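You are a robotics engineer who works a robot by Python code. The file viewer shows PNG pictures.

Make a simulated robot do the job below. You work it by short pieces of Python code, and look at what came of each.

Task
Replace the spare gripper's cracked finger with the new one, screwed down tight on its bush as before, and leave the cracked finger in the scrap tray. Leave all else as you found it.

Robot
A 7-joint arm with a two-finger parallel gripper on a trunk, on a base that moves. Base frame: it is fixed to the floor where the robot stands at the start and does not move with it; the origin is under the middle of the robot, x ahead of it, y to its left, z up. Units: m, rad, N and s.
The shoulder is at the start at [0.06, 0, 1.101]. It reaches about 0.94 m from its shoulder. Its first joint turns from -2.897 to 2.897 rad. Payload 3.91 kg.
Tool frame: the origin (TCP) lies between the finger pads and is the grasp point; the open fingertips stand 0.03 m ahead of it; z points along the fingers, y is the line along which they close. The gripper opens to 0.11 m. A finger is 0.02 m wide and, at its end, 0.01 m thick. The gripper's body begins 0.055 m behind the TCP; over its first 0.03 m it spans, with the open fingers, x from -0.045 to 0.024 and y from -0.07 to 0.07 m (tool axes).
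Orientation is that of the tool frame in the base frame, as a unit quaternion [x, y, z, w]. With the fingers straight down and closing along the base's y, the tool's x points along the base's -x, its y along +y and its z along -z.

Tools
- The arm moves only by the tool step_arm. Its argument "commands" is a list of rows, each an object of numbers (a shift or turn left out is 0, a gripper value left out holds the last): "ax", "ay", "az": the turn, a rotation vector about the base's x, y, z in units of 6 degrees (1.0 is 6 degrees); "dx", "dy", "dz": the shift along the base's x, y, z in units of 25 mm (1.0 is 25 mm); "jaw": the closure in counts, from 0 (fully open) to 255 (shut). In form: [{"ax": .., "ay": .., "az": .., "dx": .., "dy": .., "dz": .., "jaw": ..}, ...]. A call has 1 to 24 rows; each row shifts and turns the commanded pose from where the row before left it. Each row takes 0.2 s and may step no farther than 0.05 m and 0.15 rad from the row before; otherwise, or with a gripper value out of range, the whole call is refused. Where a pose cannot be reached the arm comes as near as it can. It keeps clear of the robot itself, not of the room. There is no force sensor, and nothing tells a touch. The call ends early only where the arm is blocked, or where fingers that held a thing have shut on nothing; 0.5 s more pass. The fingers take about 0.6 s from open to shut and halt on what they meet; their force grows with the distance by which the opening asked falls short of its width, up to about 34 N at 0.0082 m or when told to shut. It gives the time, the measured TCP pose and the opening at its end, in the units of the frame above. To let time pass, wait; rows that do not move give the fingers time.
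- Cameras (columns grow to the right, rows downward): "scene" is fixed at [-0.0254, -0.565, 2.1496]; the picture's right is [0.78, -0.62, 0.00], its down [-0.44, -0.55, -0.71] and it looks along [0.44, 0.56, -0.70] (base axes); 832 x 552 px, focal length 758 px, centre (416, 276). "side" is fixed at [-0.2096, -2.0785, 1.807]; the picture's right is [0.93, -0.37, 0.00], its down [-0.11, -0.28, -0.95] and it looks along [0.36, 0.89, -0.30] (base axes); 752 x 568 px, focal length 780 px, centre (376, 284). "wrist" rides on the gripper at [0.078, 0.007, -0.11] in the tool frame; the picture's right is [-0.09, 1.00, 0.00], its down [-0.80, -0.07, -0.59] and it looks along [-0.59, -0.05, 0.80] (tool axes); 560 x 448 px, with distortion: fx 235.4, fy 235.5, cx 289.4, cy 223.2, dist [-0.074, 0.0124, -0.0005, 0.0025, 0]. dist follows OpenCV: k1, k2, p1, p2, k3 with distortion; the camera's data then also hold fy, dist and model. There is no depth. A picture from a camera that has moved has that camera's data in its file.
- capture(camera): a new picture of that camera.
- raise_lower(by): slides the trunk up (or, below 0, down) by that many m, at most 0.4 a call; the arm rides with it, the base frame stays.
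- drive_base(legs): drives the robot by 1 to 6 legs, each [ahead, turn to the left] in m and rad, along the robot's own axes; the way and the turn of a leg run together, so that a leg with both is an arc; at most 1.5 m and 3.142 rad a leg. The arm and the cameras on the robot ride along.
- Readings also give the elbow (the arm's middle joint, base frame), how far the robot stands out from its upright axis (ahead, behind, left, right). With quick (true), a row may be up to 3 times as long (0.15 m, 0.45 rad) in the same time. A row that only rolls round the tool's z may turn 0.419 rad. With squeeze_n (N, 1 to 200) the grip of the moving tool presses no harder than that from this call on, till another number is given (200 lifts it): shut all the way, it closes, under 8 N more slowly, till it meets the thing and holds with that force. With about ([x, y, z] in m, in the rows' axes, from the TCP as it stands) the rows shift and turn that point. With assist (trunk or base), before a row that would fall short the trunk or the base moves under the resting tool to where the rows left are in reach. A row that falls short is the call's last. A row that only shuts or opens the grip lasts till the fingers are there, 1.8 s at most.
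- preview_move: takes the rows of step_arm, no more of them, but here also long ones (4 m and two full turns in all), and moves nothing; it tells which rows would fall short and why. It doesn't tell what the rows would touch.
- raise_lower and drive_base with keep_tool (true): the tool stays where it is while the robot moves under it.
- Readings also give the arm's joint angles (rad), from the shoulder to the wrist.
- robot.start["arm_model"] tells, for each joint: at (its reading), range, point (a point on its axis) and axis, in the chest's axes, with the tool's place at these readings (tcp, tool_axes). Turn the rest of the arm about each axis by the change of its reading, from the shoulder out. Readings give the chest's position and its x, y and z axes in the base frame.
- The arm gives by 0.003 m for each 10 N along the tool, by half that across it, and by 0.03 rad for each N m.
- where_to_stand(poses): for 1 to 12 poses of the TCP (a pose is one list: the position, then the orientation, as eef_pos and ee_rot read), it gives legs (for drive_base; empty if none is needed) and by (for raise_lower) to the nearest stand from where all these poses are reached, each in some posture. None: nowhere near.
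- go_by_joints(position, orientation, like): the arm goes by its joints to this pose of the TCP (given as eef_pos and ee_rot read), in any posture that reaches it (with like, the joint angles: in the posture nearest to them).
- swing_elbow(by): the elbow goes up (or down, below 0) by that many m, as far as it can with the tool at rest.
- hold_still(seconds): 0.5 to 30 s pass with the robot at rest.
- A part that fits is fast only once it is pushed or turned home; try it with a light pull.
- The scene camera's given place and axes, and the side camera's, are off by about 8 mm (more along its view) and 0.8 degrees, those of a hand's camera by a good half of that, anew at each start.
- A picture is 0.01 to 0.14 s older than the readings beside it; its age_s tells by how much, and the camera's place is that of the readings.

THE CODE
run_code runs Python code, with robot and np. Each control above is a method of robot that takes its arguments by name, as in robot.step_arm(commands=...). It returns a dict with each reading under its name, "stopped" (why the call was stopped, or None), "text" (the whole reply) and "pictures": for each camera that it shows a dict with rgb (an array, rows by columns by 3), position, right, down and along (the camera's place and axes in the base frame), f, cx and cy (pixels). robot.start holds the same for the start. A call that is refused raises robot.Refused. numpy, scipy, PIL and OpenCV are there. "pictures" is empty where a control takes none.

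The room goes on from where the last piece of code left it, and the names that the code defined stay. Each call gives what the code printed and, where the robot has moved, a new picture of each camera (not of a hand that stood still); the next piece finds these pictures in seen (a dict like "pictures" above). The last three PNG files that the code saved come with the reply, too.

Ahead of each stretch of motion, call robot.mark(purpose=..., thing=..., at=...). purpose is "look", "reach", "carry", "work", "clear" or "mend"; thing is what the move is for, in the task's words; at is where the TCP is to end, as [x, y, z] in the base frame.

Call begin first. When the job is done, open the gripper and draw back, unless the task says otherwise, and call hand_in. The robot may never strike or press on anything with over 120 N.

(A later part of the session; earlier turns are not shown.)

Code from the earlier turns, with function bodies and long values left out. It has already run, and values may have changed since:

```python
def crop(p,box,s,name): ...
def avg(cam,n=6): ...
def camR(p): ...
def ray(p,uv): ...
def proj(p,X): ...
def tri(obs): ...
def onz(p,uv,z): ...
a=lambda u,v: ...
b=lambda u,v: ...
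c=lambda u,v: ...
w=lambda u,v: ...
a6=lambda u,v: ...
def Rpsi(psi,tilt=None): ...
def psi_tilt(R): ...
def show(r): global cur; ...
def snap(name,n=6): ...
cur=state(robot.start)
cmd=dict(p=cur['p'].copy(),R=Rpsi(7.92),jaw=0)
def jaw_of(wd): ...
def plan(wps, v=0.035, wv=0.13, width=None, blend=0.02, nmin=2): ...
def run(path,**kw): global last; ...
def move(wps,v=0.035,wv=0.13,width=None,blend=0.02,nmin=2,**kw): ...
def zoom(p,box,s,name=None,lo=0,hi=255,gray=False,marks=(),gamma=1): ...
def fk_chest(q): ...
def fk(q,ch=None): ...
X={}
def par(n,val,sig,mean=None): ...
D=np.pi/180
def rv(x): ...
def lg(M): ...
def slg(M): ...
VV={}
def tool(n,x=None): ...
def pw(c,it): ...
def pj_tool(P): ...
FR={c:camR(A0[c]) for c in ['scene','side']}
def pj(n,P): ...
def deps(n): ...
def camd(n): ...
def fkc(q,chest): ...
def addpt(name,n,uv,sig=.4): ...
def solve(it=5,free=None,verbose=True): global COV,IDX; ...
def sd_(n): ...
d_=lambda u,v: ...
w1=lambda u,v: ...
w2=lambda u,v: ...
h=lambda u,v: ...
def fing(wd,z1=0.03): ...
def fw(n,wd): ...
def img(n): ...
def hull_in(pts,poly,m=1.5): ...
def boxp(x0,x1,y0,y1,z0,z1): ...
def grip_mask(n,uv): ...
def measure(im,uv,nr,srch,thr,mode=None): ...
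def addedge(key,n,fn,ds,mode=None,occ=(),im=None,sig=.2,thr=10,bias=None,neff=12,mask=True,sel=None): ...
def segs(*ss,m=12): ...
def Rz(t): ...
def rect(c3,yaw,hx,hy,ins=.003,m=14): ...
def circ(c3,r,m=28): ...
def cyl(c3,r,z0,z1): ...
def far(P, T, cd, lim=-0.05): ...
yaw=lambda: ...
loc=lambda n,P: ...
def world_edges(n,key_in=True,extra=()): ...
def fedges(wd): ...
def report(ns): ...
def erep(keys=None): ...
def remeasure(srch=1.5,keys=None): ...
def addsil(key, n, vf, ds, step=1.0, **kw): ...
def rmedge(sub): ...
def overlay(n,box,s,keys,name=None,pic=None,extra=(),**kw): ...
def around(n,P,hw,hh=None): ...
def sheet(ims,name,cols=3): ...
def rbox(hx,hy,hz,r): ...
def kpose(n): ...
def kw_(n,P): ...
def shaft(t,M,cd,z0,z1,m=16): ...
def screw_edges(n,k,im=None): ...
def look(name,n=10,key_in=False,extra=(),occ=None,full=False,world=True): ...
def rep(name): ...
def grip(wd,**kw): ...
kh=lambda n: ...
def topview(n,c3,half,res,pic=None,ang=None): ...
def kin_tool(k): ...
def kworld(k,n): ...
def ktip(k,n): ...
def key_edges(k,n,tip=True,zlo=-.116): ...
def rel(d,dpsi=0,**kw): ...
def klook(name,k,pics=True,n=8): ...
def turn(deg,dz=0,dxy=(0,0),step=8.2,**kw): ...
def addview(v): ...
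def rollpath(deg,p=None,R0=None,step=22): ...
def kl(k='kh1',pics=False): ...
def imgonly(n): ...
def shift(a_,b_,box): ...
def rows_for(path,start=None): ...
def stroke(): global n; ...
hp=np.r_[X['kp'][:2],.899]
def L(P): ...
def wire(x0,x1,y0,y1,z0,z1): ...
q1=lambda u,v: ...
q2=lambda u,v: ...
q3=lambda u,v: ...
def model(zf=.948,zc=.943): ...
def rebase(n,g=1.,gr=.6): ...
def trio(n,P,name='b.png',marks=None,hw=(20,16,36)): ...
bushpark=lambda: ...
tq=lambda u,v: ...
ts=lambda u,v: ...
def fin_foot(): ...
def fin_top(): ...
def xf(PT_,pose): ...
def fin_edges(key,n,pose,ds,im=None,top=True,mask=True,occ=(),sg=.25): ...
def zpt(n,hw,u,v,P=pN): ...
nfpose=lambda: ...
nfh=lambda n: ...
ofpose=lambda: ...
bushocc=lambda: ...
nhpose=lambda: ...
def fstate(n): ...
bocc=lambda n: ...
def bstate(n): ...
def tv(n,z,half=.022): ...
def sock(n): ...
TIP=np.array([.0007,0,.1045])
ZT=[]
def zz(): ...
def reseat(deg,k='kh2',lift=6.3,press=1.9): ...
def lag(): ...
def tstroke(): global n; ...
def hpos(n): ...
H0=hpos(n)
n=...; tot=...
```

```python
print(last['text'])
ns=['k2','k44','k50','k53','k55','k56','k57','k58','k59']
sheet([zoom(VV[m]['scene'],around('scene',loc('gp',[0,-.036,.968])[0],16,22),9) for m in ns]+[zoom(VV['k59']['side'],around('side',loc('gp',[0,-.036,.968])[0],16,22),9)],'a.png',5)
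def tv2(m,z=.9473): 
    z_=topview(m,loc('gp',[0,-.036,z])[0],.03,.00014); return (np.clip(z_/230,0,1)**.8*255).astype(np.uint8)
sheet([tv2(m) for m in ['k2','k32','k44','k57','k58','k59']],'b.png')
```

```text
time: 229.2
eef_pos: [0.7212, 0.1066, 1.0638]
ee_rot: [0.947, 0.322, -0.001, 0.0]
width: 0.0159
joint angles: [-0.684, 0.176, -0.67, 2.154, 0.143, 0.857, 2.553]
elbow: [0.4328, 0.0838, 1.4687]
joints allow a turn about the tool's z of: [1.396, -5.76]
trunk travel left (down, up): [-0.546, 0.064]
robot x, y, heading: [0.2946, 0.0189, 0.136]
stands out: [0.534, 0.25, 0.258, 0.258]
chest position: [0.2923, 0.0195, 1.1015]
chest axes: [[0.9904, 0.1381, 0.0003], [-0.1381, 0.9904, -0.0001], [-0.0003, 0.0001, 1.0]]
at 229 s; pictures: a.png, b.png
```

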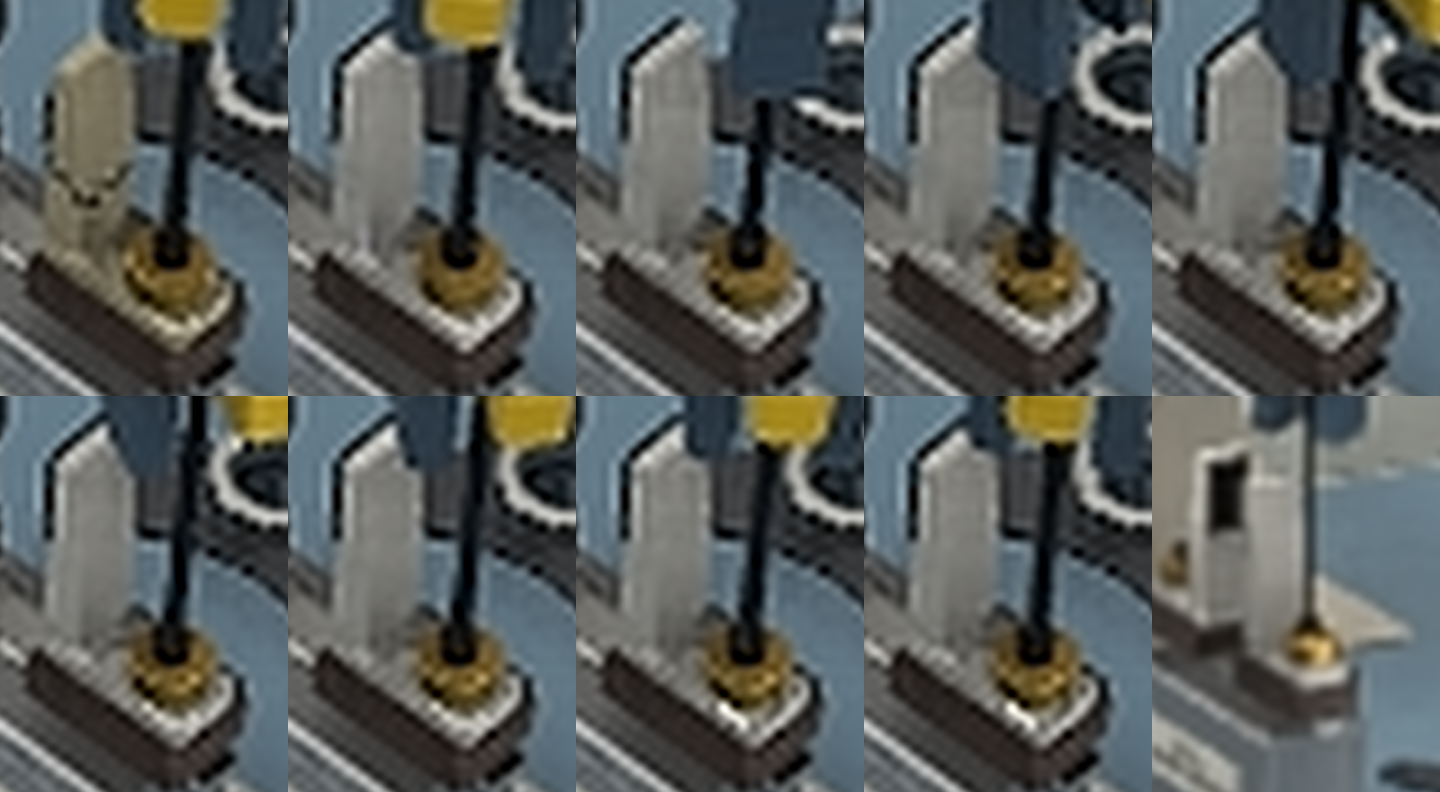

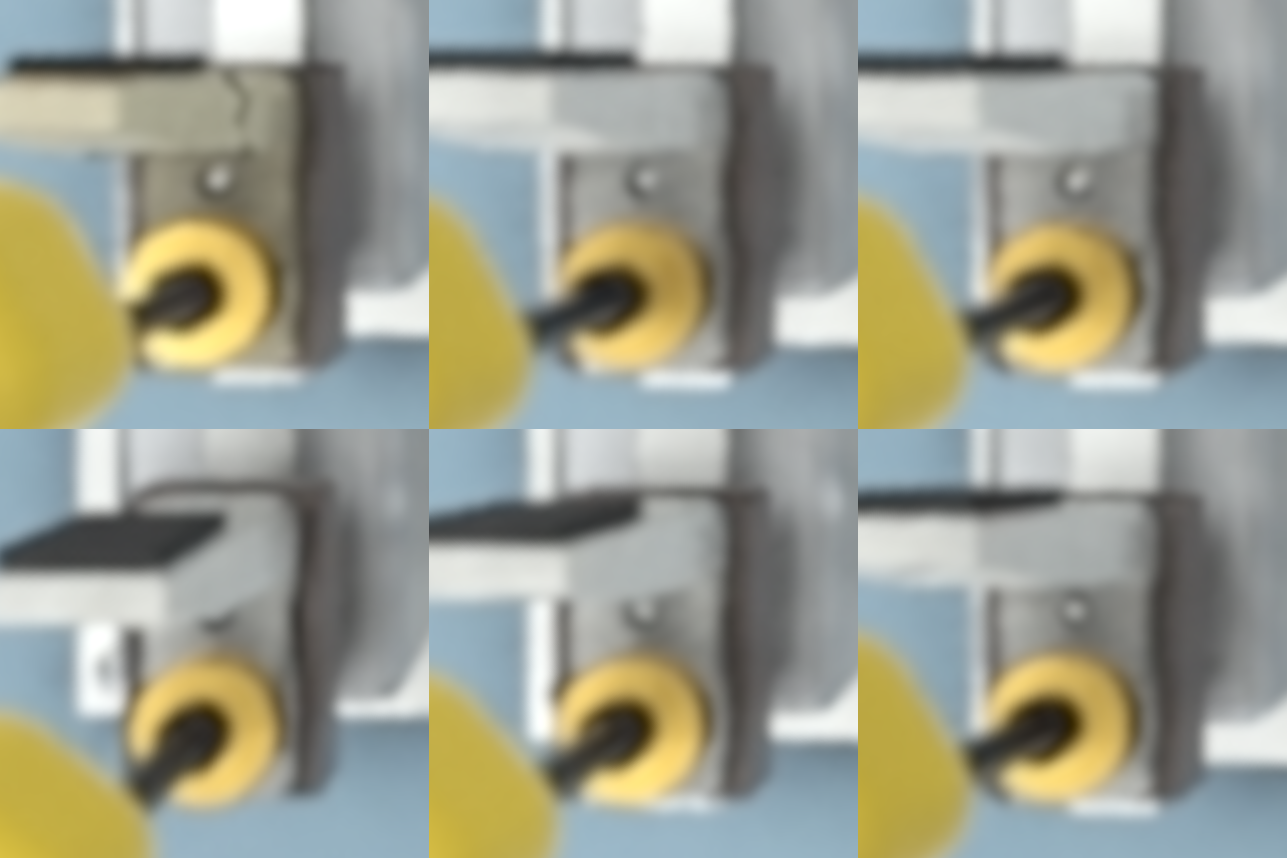

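```python
for d in [10,10,10,10,10,10]:
    turn(-d,dz=-d/360,step=5); tot+=d; n=kl('kh2',True); zz()
    print('>>> total',tot,'lag %.2f'%lag(),'w',cur['w'],'handle',hpos(n),'z',ZT[-1])
    if last['stopped'] or abs(lag())>1.4 or cur['w']>.0162 or abs(hpos(n)-H0)>1.0: print('RESISTANCE'); break
```

```text
t 230.0 p [0.7211 0.1067 1.0637] psi -152.23 z-lean [0.17 0.28] w 0.0159 q [-0.703  0.173 -0.693  2.159  0.152  0.852  2.714] stop None
   err mm [-1.15 -0.07  2.67] rot deg [ 0.28 -0.17  0.07]
k60 true [0.7216 0.1062 1.0629] psi -151.68 lean [0.15 0.29] true-cmd [-0.64 -0.55  1.9 ] [ 0.29 -0.16  0.62] true-fk [ 0.32  1.65 -1.03] [ 0.05 -0.04  0.63]
tip [0.7226 0.1072 0.9586] minus screw [0.01 0.58]
>>> total 309 lag 0.62 w 0.0159 handle -0.34 z 1062.73
t 230.7 p [0.7211 0.1067 1.0637] psi -162.28 z-lean [0.3  0.28] w 0.0159 q [-0.726  0.176 -0.717  2.159  0.159  0.852  2.883] stop None
   err mm [-1.1  -0.18  2.7 ] rot deg [ 0.28 -0.3   0.02]
k61 true [0.7215 0.1064 1.0628] psi -161.56 lean [0.19 0.32] true-cmd [-0.68 -0.51  1.8 ] [ 0.32 -0.19  0.74] true-fk [ 0.08  1.05 -1.19] [ 0.07 -0.02  0.74]
tip [0.7226 0.1073 0.9585] minus screw [0.06 0.67]
>>> total 319 lag 0.74 w 0.0159 handle -0.41 z 1062.64
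t 231.4 p [0.7214 0.1071 1.0637] psi -172.20 z-lean [0.11 0.01] w 0.0159 q [-0.845  0.202 -0.853  2.157  0.202  0.86   3.012] stop None
   err mm [-0.77  0.1   2.73] rot deg [ 0.01 -0.11  0.1 ]
k62 true [0.7221 0.1068 1.0627] psi -171.62 lean [0.03 0.17] true-cmd [-0.06 -0.25  1.77] [ 0.17 -0.03  0.68] true-fk [ 0.37  1.16 -1.35] [0.12 0.01 0.5 ]
tip [0.7229 0.1072 0.9584] minus screw [0.4  0.63]
>>> total 329 lag 0.68 w 0.0159 handle -0.49 z 1062.65
t 232.1 p [0.7215 0.1069 1.0637] psi 177.94 z-lean [0.   0.23] w 0.016 q [-1.1    0.309 -1.182  2.155  0.374  0.902  3.012] stop None
   err mm [-0.67 -0.22  2.76] rot deg [ 0.23 -0.    0.24]
k63 true [0.7216 0.1062 1.0627] psi 178.26 lean [-0.07  0.33] true-cmd [-0.52 -0.93  1.77] [0.33 0.07 0.56] true-fk [-0.09  0.52 -0.35] [0.02 0.   0.29]
tip [0.7223 0.1068 0.9584] minus screw [-0.23  0.22]
>>> total 339 lag 0.56 w 0.016 handle -0.75 z 1062.42
t 232.8 p [0.7217 0.1079 1.0628] psi 168.07 z-lean [0.01 0.11] w 0.016 q [-1.218  0.456 -1.386  2.155  0.555  0.974  3.005] stop None
   err mm [-0.48  0.65  1.88] rot deg [ 0.11 -0.01  0.37]
k64 true [0.7218 0.1073 1.0629] psi 168.74 lean [-0.03  0.22] true-cmd [-0.4   0.09  1.99] [0.22 0.03 1.04] true-fk [-0.22  1.5  -0.22] [0.02 0.04 0.64]
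tip [0.7225 0.1076 0.9586] minus screw [-0.03  1.04]
>>> total 349 lag 1.04 w 0.016 handle -0.84 z 1062.58
t 233.5 p [0.7221 0.1076 1.0628] psi 158.44 z-lean [-0.16  0.38] w 0.016 q [-1.251  0.621 -1.52   2.154  0.724  1.086  3.005] stop None
   err mm [-0.12  0.24  1.91] rot deg [0.38 0.16 0.74]
k65 true [0.7222 0.1062 1.0627] psi 158.83 lean [-0.19  0.41] true-cmd [-0.01 -1.14  1.81] [0.41 0.19 1.12] true-fk [ 0.35  0.51 -0.14] [ 0.02 -0.08  0.43]
tip [0.7226 0.1067 0.9584] minus screw [0.08 0.13]
>>> total 359 lag 1.12 w 0.016 handle -0.95 z 1062.44
at 233 s; pictures: scene, wrist, side, b.png
```

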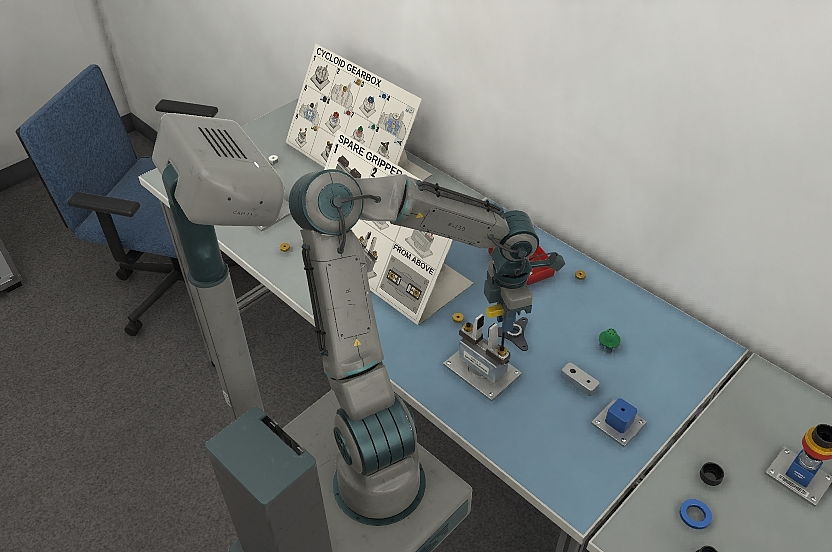

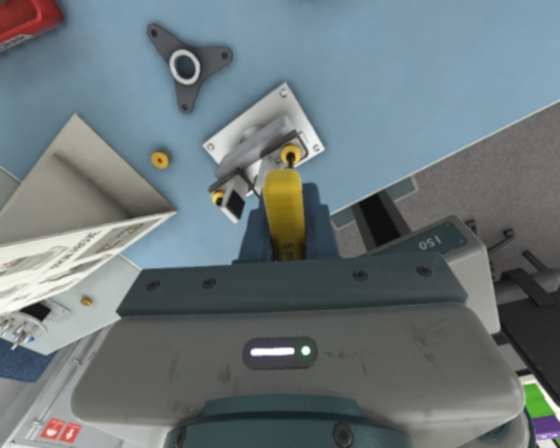

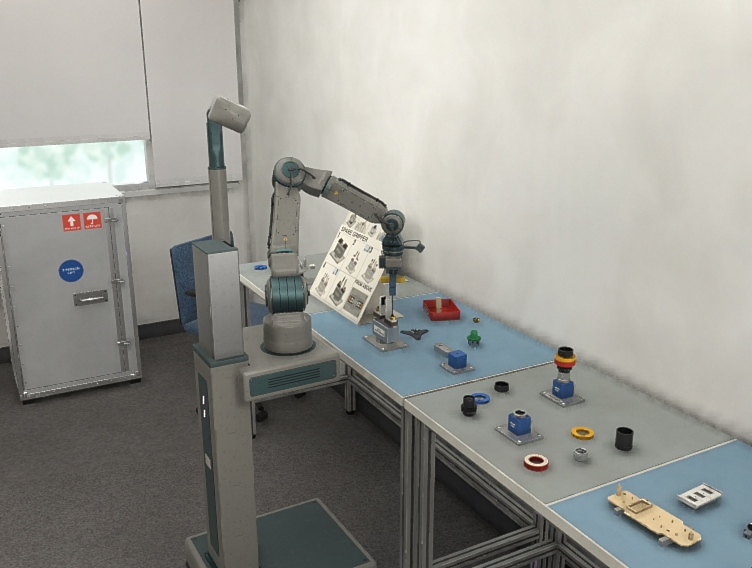

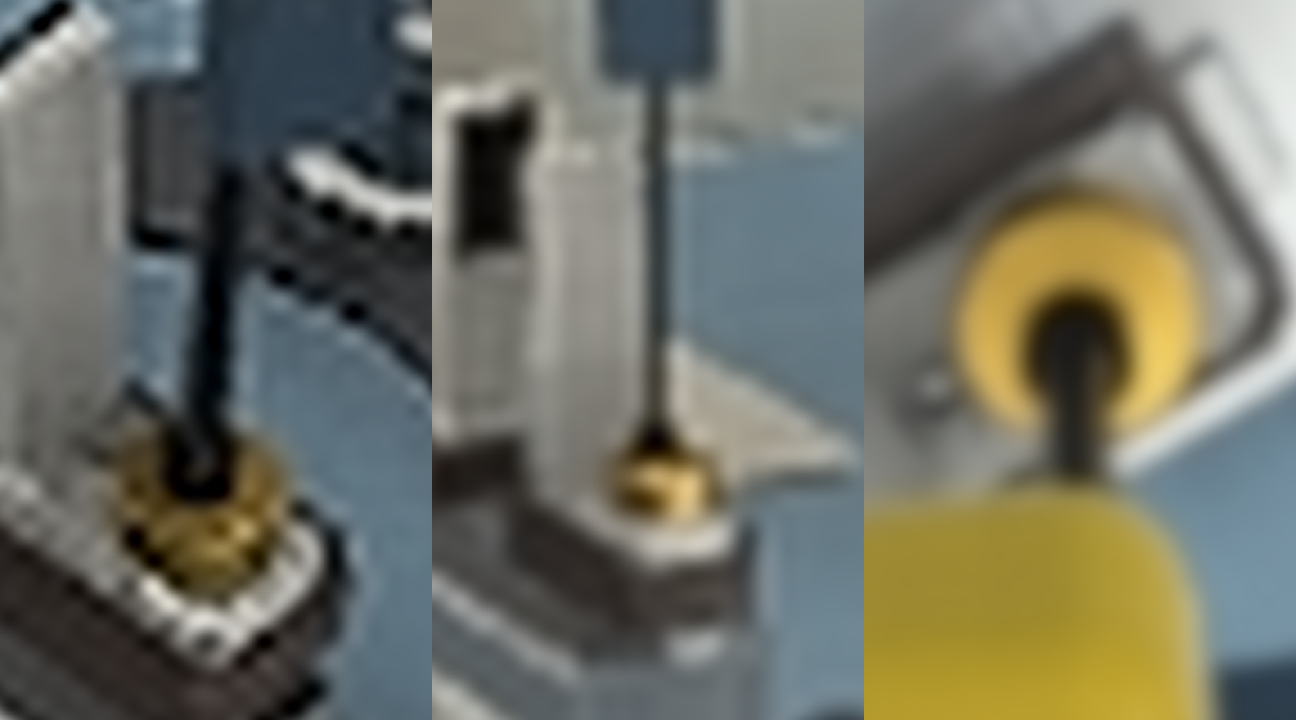

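```python
turn(1.5)
n=reseat(181,lift=8); zz(); print('lag %.2f'%lag(),'w',cur['w'],'handle',hpos(n),'z',ZT[-2:])
trio(n,[*X['scr'],.968],hw=(20,20,30))
```

```text
t 234.0 p [0.7218 0.1077 1.0628] psi 158.68 z-lean [-0.07  0.25] w 0.016 q [-1.257  0.658 -1.543  2.155  0.757  1.105  2.969] stop None
   err mm [-0.41  0.35  1.91] rot deg [ 0.25  0.07 -0.52]
t 237.1 p [0.7207 0.1067 1.0697] psi -20.15 z-lean [-0.02 -0.11] w 0.016 q [-0.897  0.199 -0.908  2.147  0.201  0.881  0.361] stop None
   err mm [-1.51 -0.65 -1.  ] rot deg [-0.11  0.02 -0.35]
k66 true [0.721  0.1064 1.0695] psi -20.55 lean [-0.08 -0.06] true-cmd [-1.2  -0.98 -1.16] [-0.06  0.08 -0.75] true-fk [-0.82  0.84  0.05] [ 0.02  0.05 -0.34]
tip [0.7201 0.1065 0.9652] minus screw [-2.45 -0.13]
t 238.4 p [0.723  0.107  1.0631] psi -20.28 z-lean [-0.13 -0.09] w 0.016 q [-0.88   0.22  -0.897  2.149  0.223  0.869  0.342] stop None
   err mm [-1.29 -0.46  1.8 ] rot deg [-0.09  0.13 -0.48]
k67 true [0.7232 0.1067 1.0632] psi -20.22 lean [-0.17 -0.08] true-cmd [-1.05 -0.75  1.94] [-0.08  0.17 -0.42] true-fk [-1.52  0.22  1.59] [ 0.01 -0.02  0.08]
tip [0.7222 0.1068 0.9589] minus screw [-0.38  0.15]
lag -0.42 w 0.016 handle -0.76 z [np.float64(1062.44), np.float64(1063.34)]
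at 238 s; pictures: scene, wrist, side, b.png
```

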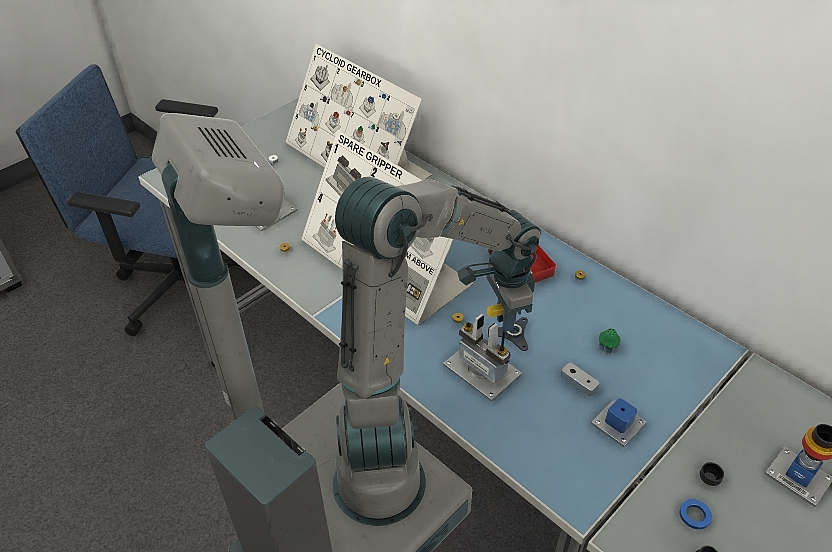

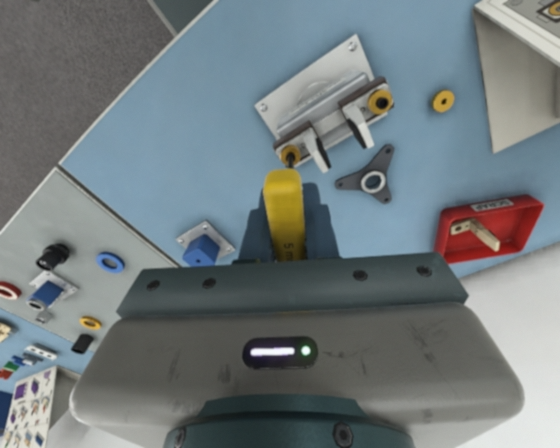

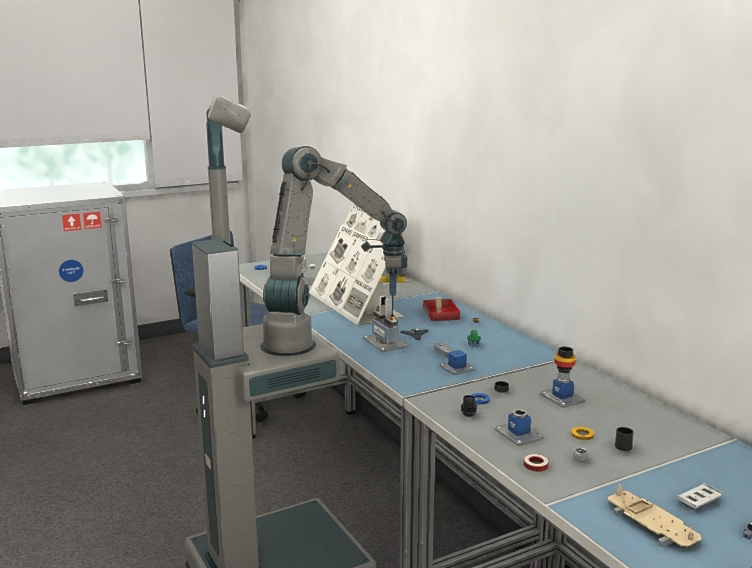

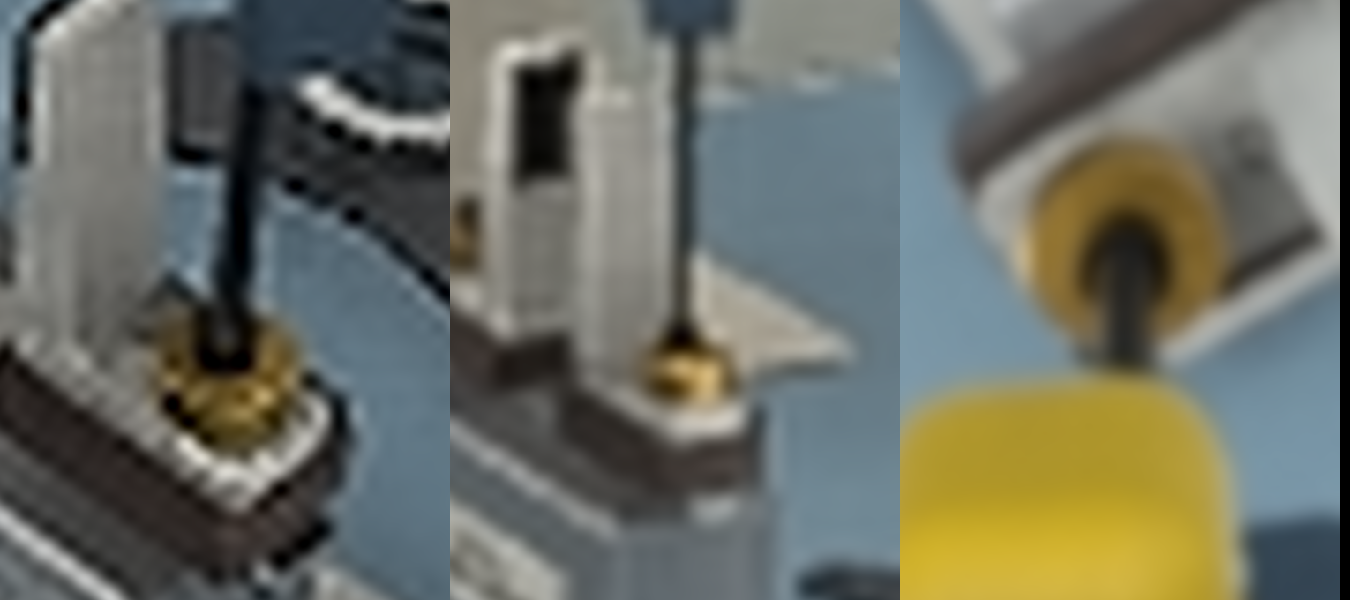

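```python
def hend(m): return round(float(np.nanmedian(measure(img(m),np.c_[np.arange(277,290.),np.full(13,169.6)],np.tile([0,1.],(13,1)),2,5,[1,.4,-1]))),2)
def hside(m,r0,r1):
    im=img(m); rows=np.arange(r0,r1)+.5; k=len(rows)
    l=measure(im,np.c_[np.full(k,268.),rows],np.tile([1.,0],(k,1)),9,3,[1,.4,-1]); r=measure(im,np.c_[np.full(k,303.),rows],np.tile([1.,0],(k,1)),9,3,[-1,-.4,1]); return round(float(np.nanmedian(l)),2),round(float(np.nanmedian(r)),2)
for i in [30,31,32,43,44,46,47,49,52,55,57,59,60,61,62,63,64,65,66,67]:
    m='k%d'%i; print(m,round(psi_tilt(VV[m]['st']['R'])[0]),'end',hend(m),'near',hside(m,184,196),'mid',hside(m,205,225),'text',shift(VV['k30']['wrist'],VV[m]['wrist'],(281,238,297,256)).round(2),'z',round(imgonly(m)[0][2]*1e3,2))
sheet([zoom(VV[m][c_],around(c_,[*X['scr'],.957],8),17) for c_ in FR for m in ['k2','k49','k55','k65','k67']],'a.png',5)
```

```text
k30 157 end -0.49 near (-4.0, -0.27) mid (-0.46, 1.33) text [0. 0.] z 1066.88
k31 6 end -0.25 near (-4.14, -0.31) mid (-0.53, 1.21) text [ 0.07 -0.02] z 1066.67
k32 -145 end -0.48 near (-4.2, -0.27) mid (-0.64, 1.22) text [-0.11  0.01] z 1066.17
k43 5 end -0.27 near (-4.21, -0.47) mid (-0.62, 1.12) text [-0.02  0.03] z 1064.22
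k44 -145 end -0.46 near (-4.21, -0.29) mid (-0.65, 1.19) text [-0.1   0.12] z 1063.58
k46 156 end -0.43 near (-4.1, -0.36) mid (-0.59, 1.23) text [-0.1  -0.03] z 1063.38
k47 16 end -0.39 near (-4.17, -0.4) mid (-0.6, 1.14) text [ 0.07 -0.07] z 1063.35
k49 -29 end -0.33 near (-4.18, -0.33) mid (-0.67, 1.12) text [-0.15 -0.04] z 1063.26
k52 -71 end -0.4 near (-4.21, -0.39) mid (-0.53, 1.21) text [-0.31 -0.08] z 1063.36
k55 -103 end -0.4 near (-4.19, -0.4) mid (-0.53, 1.18) text [-0.49 -0.2 ] z 1062.83
k57 -123 end -0.51 near (-4.31, -0.43) mid (-0.59, 1.17) text [-0.5  -0.49] z 1063.0
k59 -142 end -0.44 near (-4.34, -0.41) mid (-0.59, 1.13) text [-0.18  0.13] z 1062.79
k60 -152 end -0.47 near (-4.33, -0.35) mid (-0.65, 1.16) text [-0.09  0.2 ] z 1062.73
k61 -162 end -0.4 near (-4.35, -0.48) mid (-0.69, 1.15) text [-0.24 -0.02] z 1062.64
k62 -172 end -0.39 near (-4.31, -0.52) mid (-0.73, 1.12) text [-0.16  0.09] z 1062.65
k63 178 end -0.32 near (-4.46, -0.74) mid (-0.78, 1.05) text [-0.37 -0.1 ] z 1062.42
k64 168 end -0.62 near (-4.66, -0.88) mid (-1.05, 0.97) text [-0.13 -0.1 ] z 1062.58
k65 158 end -0.1 near (-4.84, -1.06) mid (-1.18, 0.9) text [-0.23  0.11] z 1062.44
k66 -20 end -0.3 near (-4.77, -0.89) mid (-1.05, 0.85) text [-0.   -0.07] z 1069.65
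k67 -20 end -0.33 near (-4.63, -0.88) mid (-0.93, 0.83) text [-0.04 -0.11] z 1063.34
at 238 s; pictures: a.png
```

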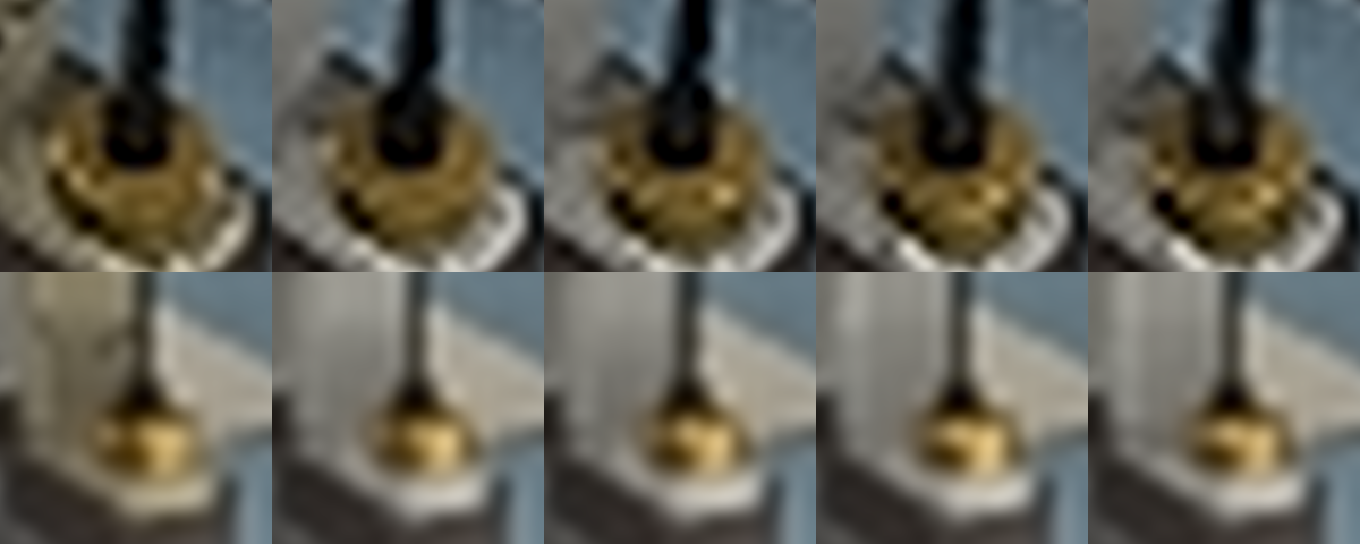

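```python
for i,d in enumerate([12,10,10,10,10,10]):
    turn(-d,dz=-d/360-(.6 if i==0 else 0),dxy=(-.2,0) if i==0 else (0,0),step=4); tot+=d; n=kl('kh2',True); zz()
    rl=(cur['R']*cmd['R'].inv()).as_rotvec(degrees=True)[2]
    print('>>> total',tot,'lag %.2f'%lag(),'read lag %.2f'%rl,'w',cur['w'],'handle',hpos(n),'z',ZT[-1])
    if last['stopped'] or abs(lag())>1.8 or cur['w']>.0163 or abs(hpos(n)-H0)>1.8: print('RESISTANCE'); break
```

```text
t 239.4 p [0.7222 0.1074 1.0633] psi -30.96 z-lean [ 0.19 -0.17] w 0.016 q [-0.949  0.234 -0.976  2.152  0.25   0.867  0.503] stop None
   err mm [-1.83  0.07  2.63] rot deg [-0.17 -0.19  0.84]
k68 true [0.7223 0.1069 1.0629] psi -30.44 lean [ 0.23 -0.19] true-cmd [-1.7  -0.46  2.2 ] [-0.19 -0.22  1.36] true-fk [-2.51  0.21  1.07] [-0.07  0.06  0.58]
tip [0.722  0.1069 0.9585] minus screw [-0.51  0.25]
>>> total 371 lag 1.36 read lag 0.84 w 0.016 handle -0.97 z 1062.92
t 240.5 p [0.7219 0.1074 1.0632] psi -40.96 z-lean [ 0.39 -0.27] w 0.0159 q [-0.977  0.243 -1.011  2.154  0.265  0.869  0.665] stop None
   err mm [-2.06  0.17  2.56] rot deg [-0.27 -0.39  0.84]
k69 true [0.7219 0.1072 1.0628] psi -40.79 lean [ 0.25 -0.17] true-cmd [-2.11 -0.02  2.12] [-0.17 -0.25  1.01] true-fk [-2.59  1.05  1.25] [-0.02  0.03  0.43]
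tip [0.7217 0.1074 0.9584] minus screw [-0.88  0.76]
>>> total 381 lag 1.01 read lag 0.84 w 0.0159 handle -1.35 z 1062.9
t 241.3 p [0.7219 0.1073 1.0632] psi -50.57 z-lean [ 0.26 -0.25] w 0.0159 q [-1.002  0.253 -1.042  2.154  0.283  0.874  0.812] stop None
   err mm [-1.97  0.15  2.59] rot deg [-0.25 -0.26  1.23]
k70 true [0.7225 0.1069 1.0629] psi -49.27 lean [ 0.19 -0.11] true-cmd [-1.36 -0.26  2.26] [-0.11 -0.19  2.54] true-fk [-1.58 -0.14  1.38] [-0.06  0.01  1.33]
tip [0.7223 0.1072 0.9585] minus screw [-0.25  0.63]
>>> total 391 lag 2.54 read lag 1.23 w 0.0159 handle -1.41 z 1063.12
RESISTANCE
at 241 s; pictures: scene, wrist, side, b.png
```

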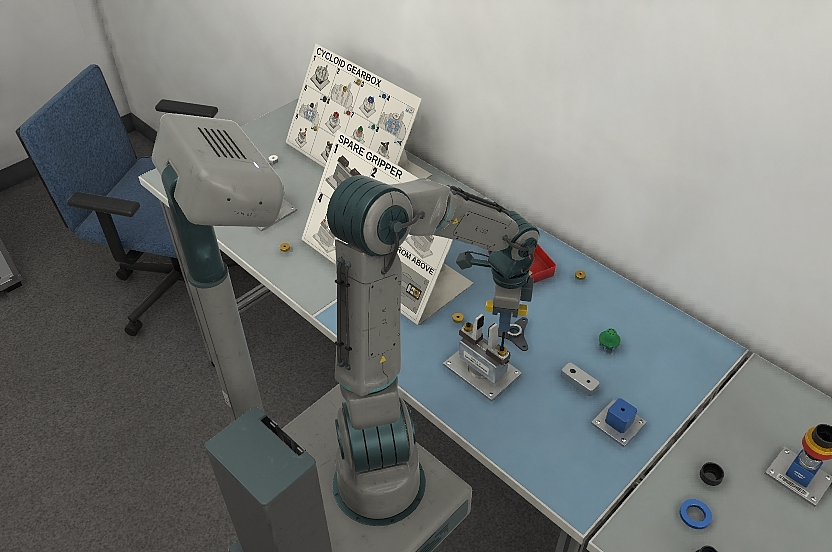

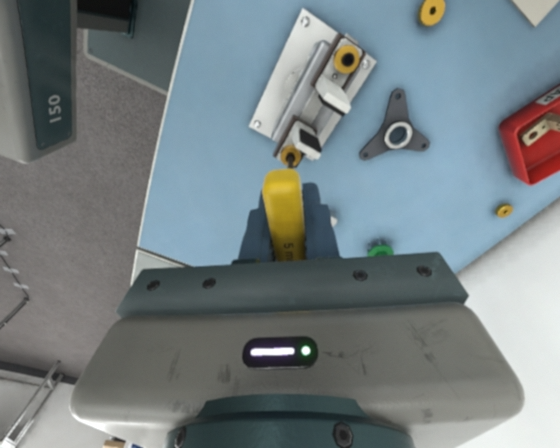

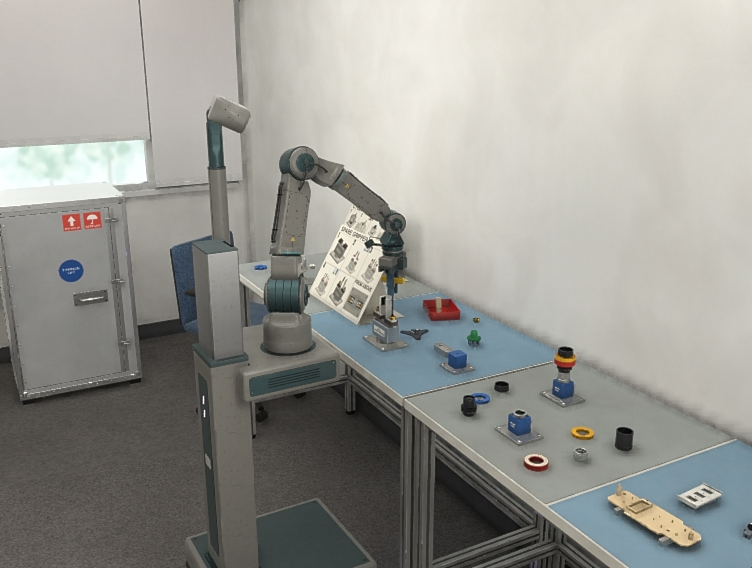

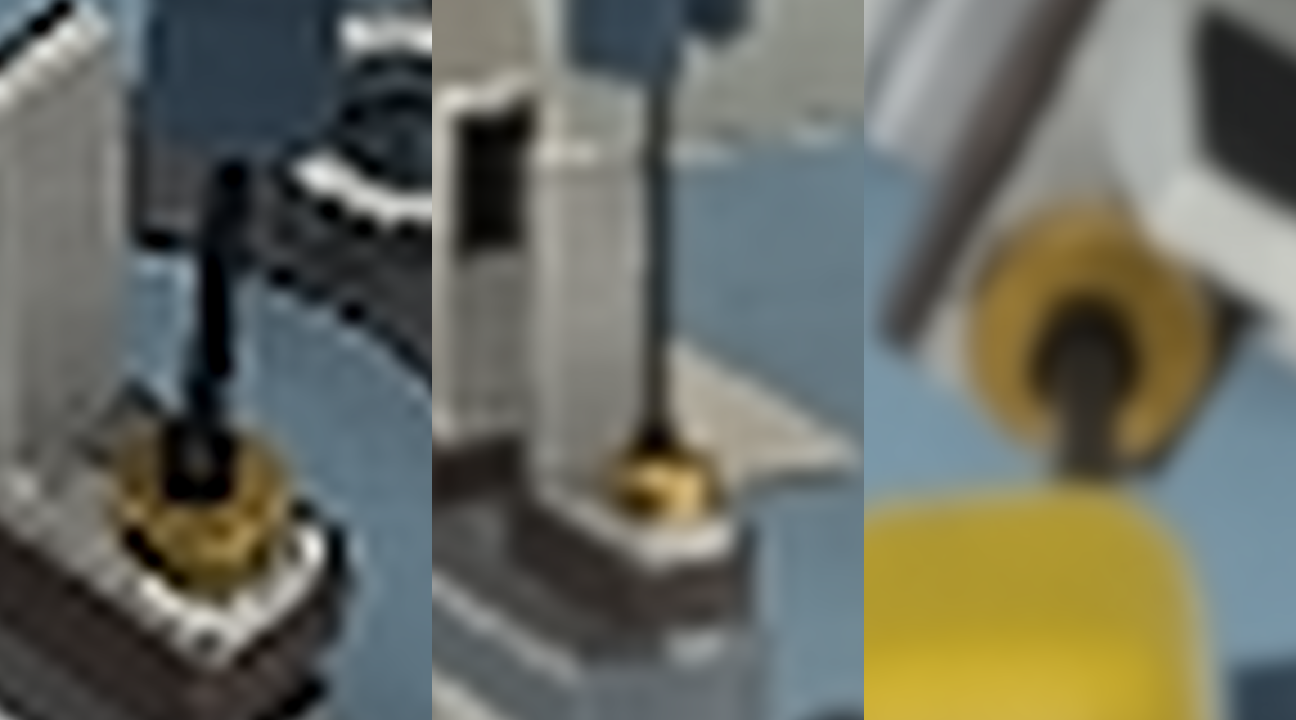

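```python
turn(2.5,dz=1.5,dxy=(-.5,0))
R3=Rpsi(-83.2); pK=np.r_[X['kp'][:2],0.907]-R3.apply(TIP)
robot.mark(purpose='carry',thing='hex key back to its holder',at=[0.8407,-0.1254,0.962])
rel([0,0,20],v=.007); n=kl('kh2',True); rebase(n,.7,.5)
move([([0.76,0.034,1.08],Rpsi(-62)),(pK+[0,0,.012],R3),(pK,R3,.012)],v=.035)
v=look('kret2',occ=[kh('kret2'),lambda:cyl(X['kp'],.003,.9,1.0)]); print(ktip('kh2','kret2'),X['kp'][:2])
sheet([zoom(v[c_],around(c_,hp+[0,0,.01],12,20),18,marks=[pj(c_,hp)]) for c_ in FR]+[zoom(v['wrist'],around('kret2',hp,18,30),12,marks=[pj('kret2',hp)])],'a.png')
```

```text
t 242.0 p [0.7223 0.1072 1.0632] psi -49.54 z-lean [-0.05 -0.1 ] w 0.0161 q [-0.995  0.255 -1.035  2.15   0.281  0.88   0.796] stop None
   err mm [-1.09  0.03  1.09] rot deg [-0.1   0.05 -0.24]
t 243.4 p [0.7234 0.1072 1.0699] psi -49.18 z-lean [-0.15 -0.06] w 0.0161 q [-1.004  0.236 -1.04   2.145  0.26   0.894  0.808] stop stopped in row 4: the arm was blocked; the commanded pose is now the measured one
   err mm [  0.01   0.03 -12.21] rot deg [-0.06  0.15  0.12]
time: 243.4
eef_pos: [0.7234, 0.1072, 1.0699]
ee_rot: [0.416, 0.909, -0.001, -0.001]
width: 0.0161
joint angles: [-1.004, 0.236, -1.04, 2.145, 0.26, 0.894, 0.808]
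elbow: [0.4252, 0.1122, 1.4671]
joints allow a turn about the tool's z of: [3.142, -4.014]
trunk travel left (down, up): [-0.545, 0.065]
robot x, y, heading: [0.2946, 0.0189, 0.136]
stands out: [0.498, 0.25, 0.258, 0.258]
chest position: [0.2926, 0.0211, 1.1009]
chest axes: [[0.9904, 0.1381, -0.0006], [-0.1381, 0.9904, -0.0002], [0.0006, 0.0002, 1.0]]
stopped in row 4: the arm was blocked; the commanded pose is now the measured one
k71 true [0.7226 0.107  1.0694] psi -48.98 lean [-0.15 -0.03] true-cmd [ -0.84  -0.16 -12.76] [-0.03  0.15  0.32] true-fk [ 0.46  0.21 -0.09] [0.01 0.02 0.22]
tip [0.7217 0.1075 0.965 ] minus screw [-0.83  0.89]
t 245.2 p [ 0.8032 -0.0518  1.0462] psi -73.49 z-lean [-0.14 -0.18] w 0.0 q [-0.456  0.536 -0.997  1.915  0.534  0.988  0.635] stop stopped in row 7: the held thing left the tool; the commanded pose is now the measured one
   err mm [-37.65  74.27  34.7 ] rot deg [-0.17  0.15  9.71]
time: 245.2
eef_pos: [0.8032, -0.0518, 1.0462]
ee_rot: [0.598, 0.801, -0.002, 0.0]
width: 0.0
joint angles: [-0.456, 0.536, -0.997, 1.915, 0.534, 0.988, 0.635]
elbow: [0.545, 0.1235, 1.4161]
joints allow a turn about the tool's z of: [2.793, -4.189]
trunk travel left (down, up): [-0.545, 0.065]
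robot x, y, heading: [0.2946, 0.0189, 0.136]
stands out: [0.555, 0.25, 0.258, 0.258]
chest position: [0.292, 0.0203, 1.1]
chest axes: [[0.9905, 0.1374, -0.0003], [-0.1374, 0.9905, -0.0003], [0.0002, 0.0003, 1.0]]
stopped in row 7: the held thing left the tool; the commanded pose is now the measured one
kret2 true [ 0.8032 -0.0532  1.0455] psi -73.51 lean [-0.21 -0.21] true-cmd [-37.61  72.86  34.03] [-0.19  0.22  9.69] true-fk [ 0.01 -0.47  0.06] [-0.06  0.02 -0.03]
[ 0.8026 -0.0529  0.9412] [ 0.8408 -0.1254]
at 245 s; pictures: scene, wrist, side, b.png, a.png
```

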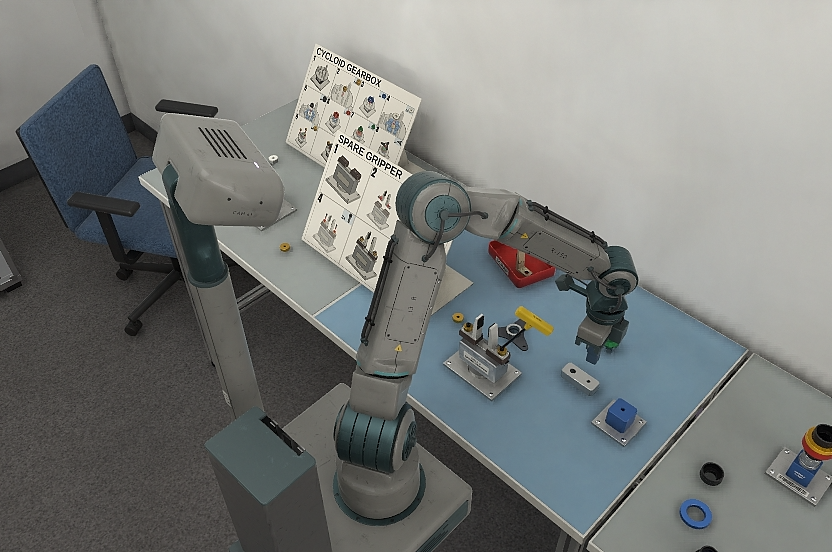

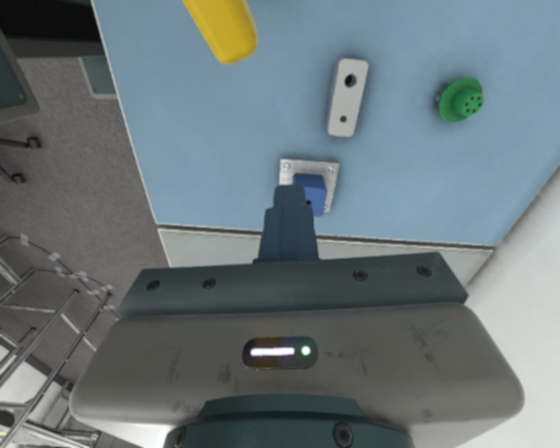

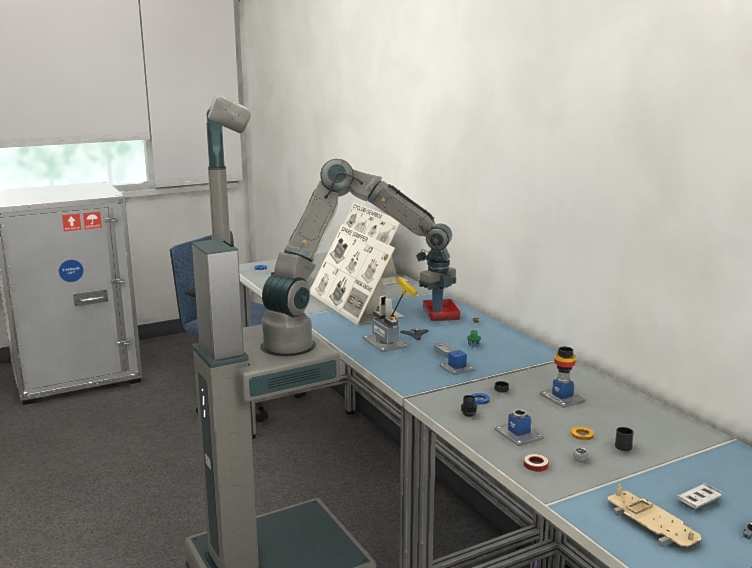

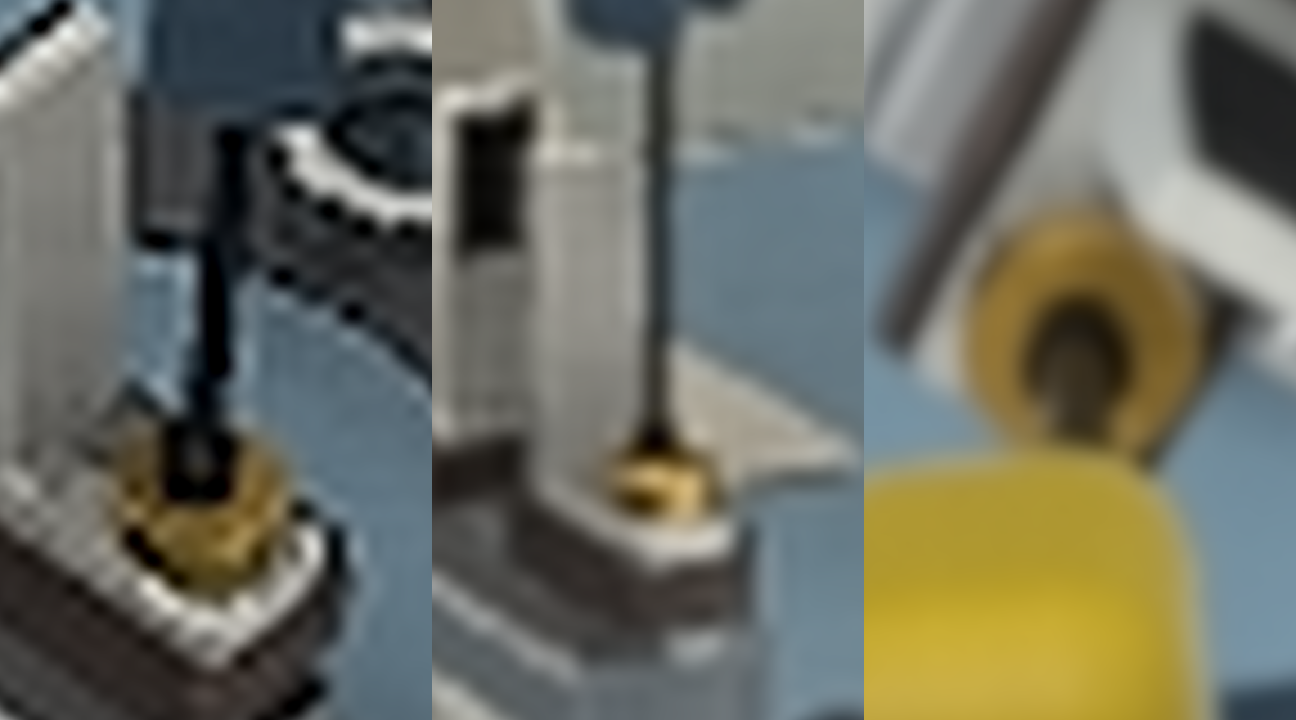

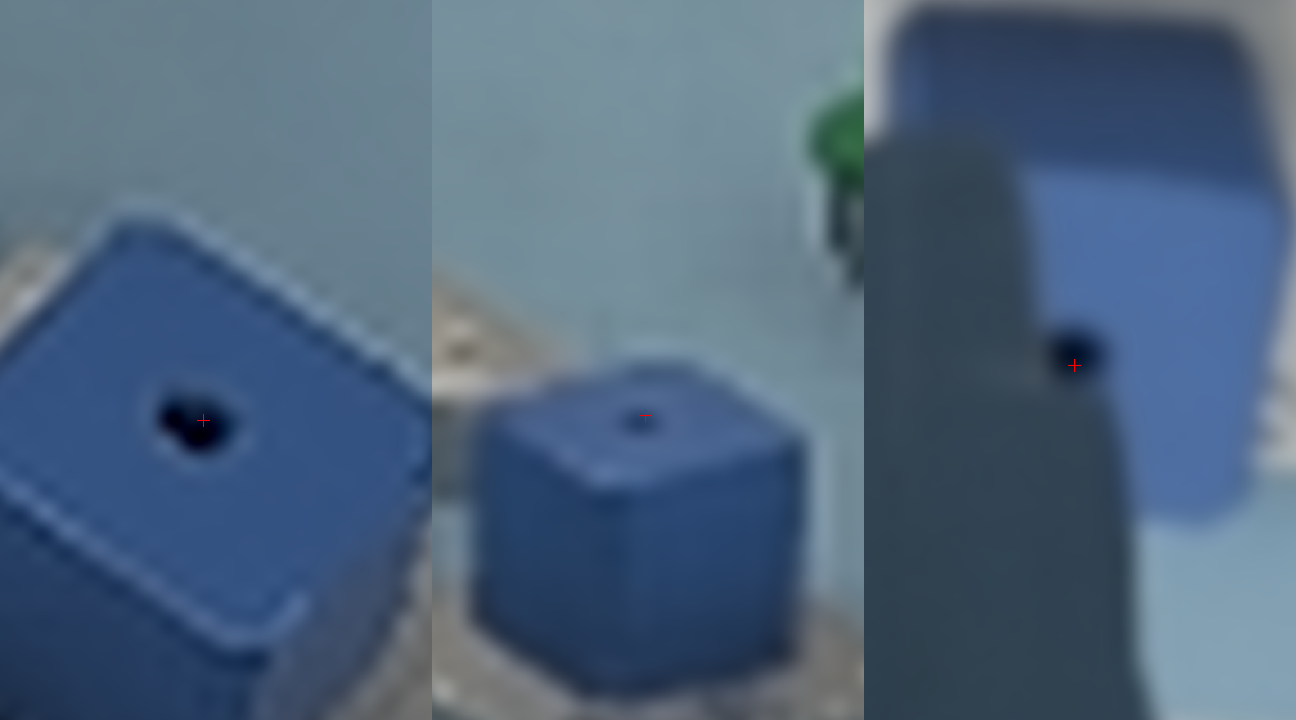

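```python
class Stop(Exception): pass
def run(path,**kw):
    global last
    for i in range(0,len(path),24):
        seg=path[i:i+24]; last=robot.step_arm(commands=rows_for(seg),**kw)
        cmd['p'],cmd['R']=np.array(seg[-1][0],float),seg[-1][1]
        for x in seg:
            if x[2] is not None: cmd['jaw']=x[2]
        show(last); print('   err mm',((cur['p']-cmd['p'])*1e3).round(2),'rot deg',(cur['R']*cmd['R'].inv()).as_rotvec(degrees=True).round(2))
        if last['stopped']:
            cmd['p'],cmd['R']=cur['p'].copy(),cur['R']; raise Stop(last['stopped'])
    return last
rebase('kret2',1,1)
w_={c_:avg(c_,8) for c_ in ['scene','side','wrist']}; v=VV['kret2']
PK=np.array([.74,.075,1.02])
print([shift(v[c_],w_[c_],around(c_,[.745,.06,1.07],14)) for c_ in FR], shift(v['wrist'],w_['wrist'],(200,20,265,70)))
sheet([zoom(w_['scene'],(470,290,570,380),7),zoom(w_['side'],(365,268,430,338),9)],'a.png')
sheet([zoom(w_[c_],around(c_,[*X['scr'],.962],12),24) for c_ in FR],'b.png')
```

```text
[array([-0.0004, -0.0001]), array([-0.0003, -0.0008])] [ 0.0007 -0.0023]
at 245 s; pictures: a.png, b.png
```

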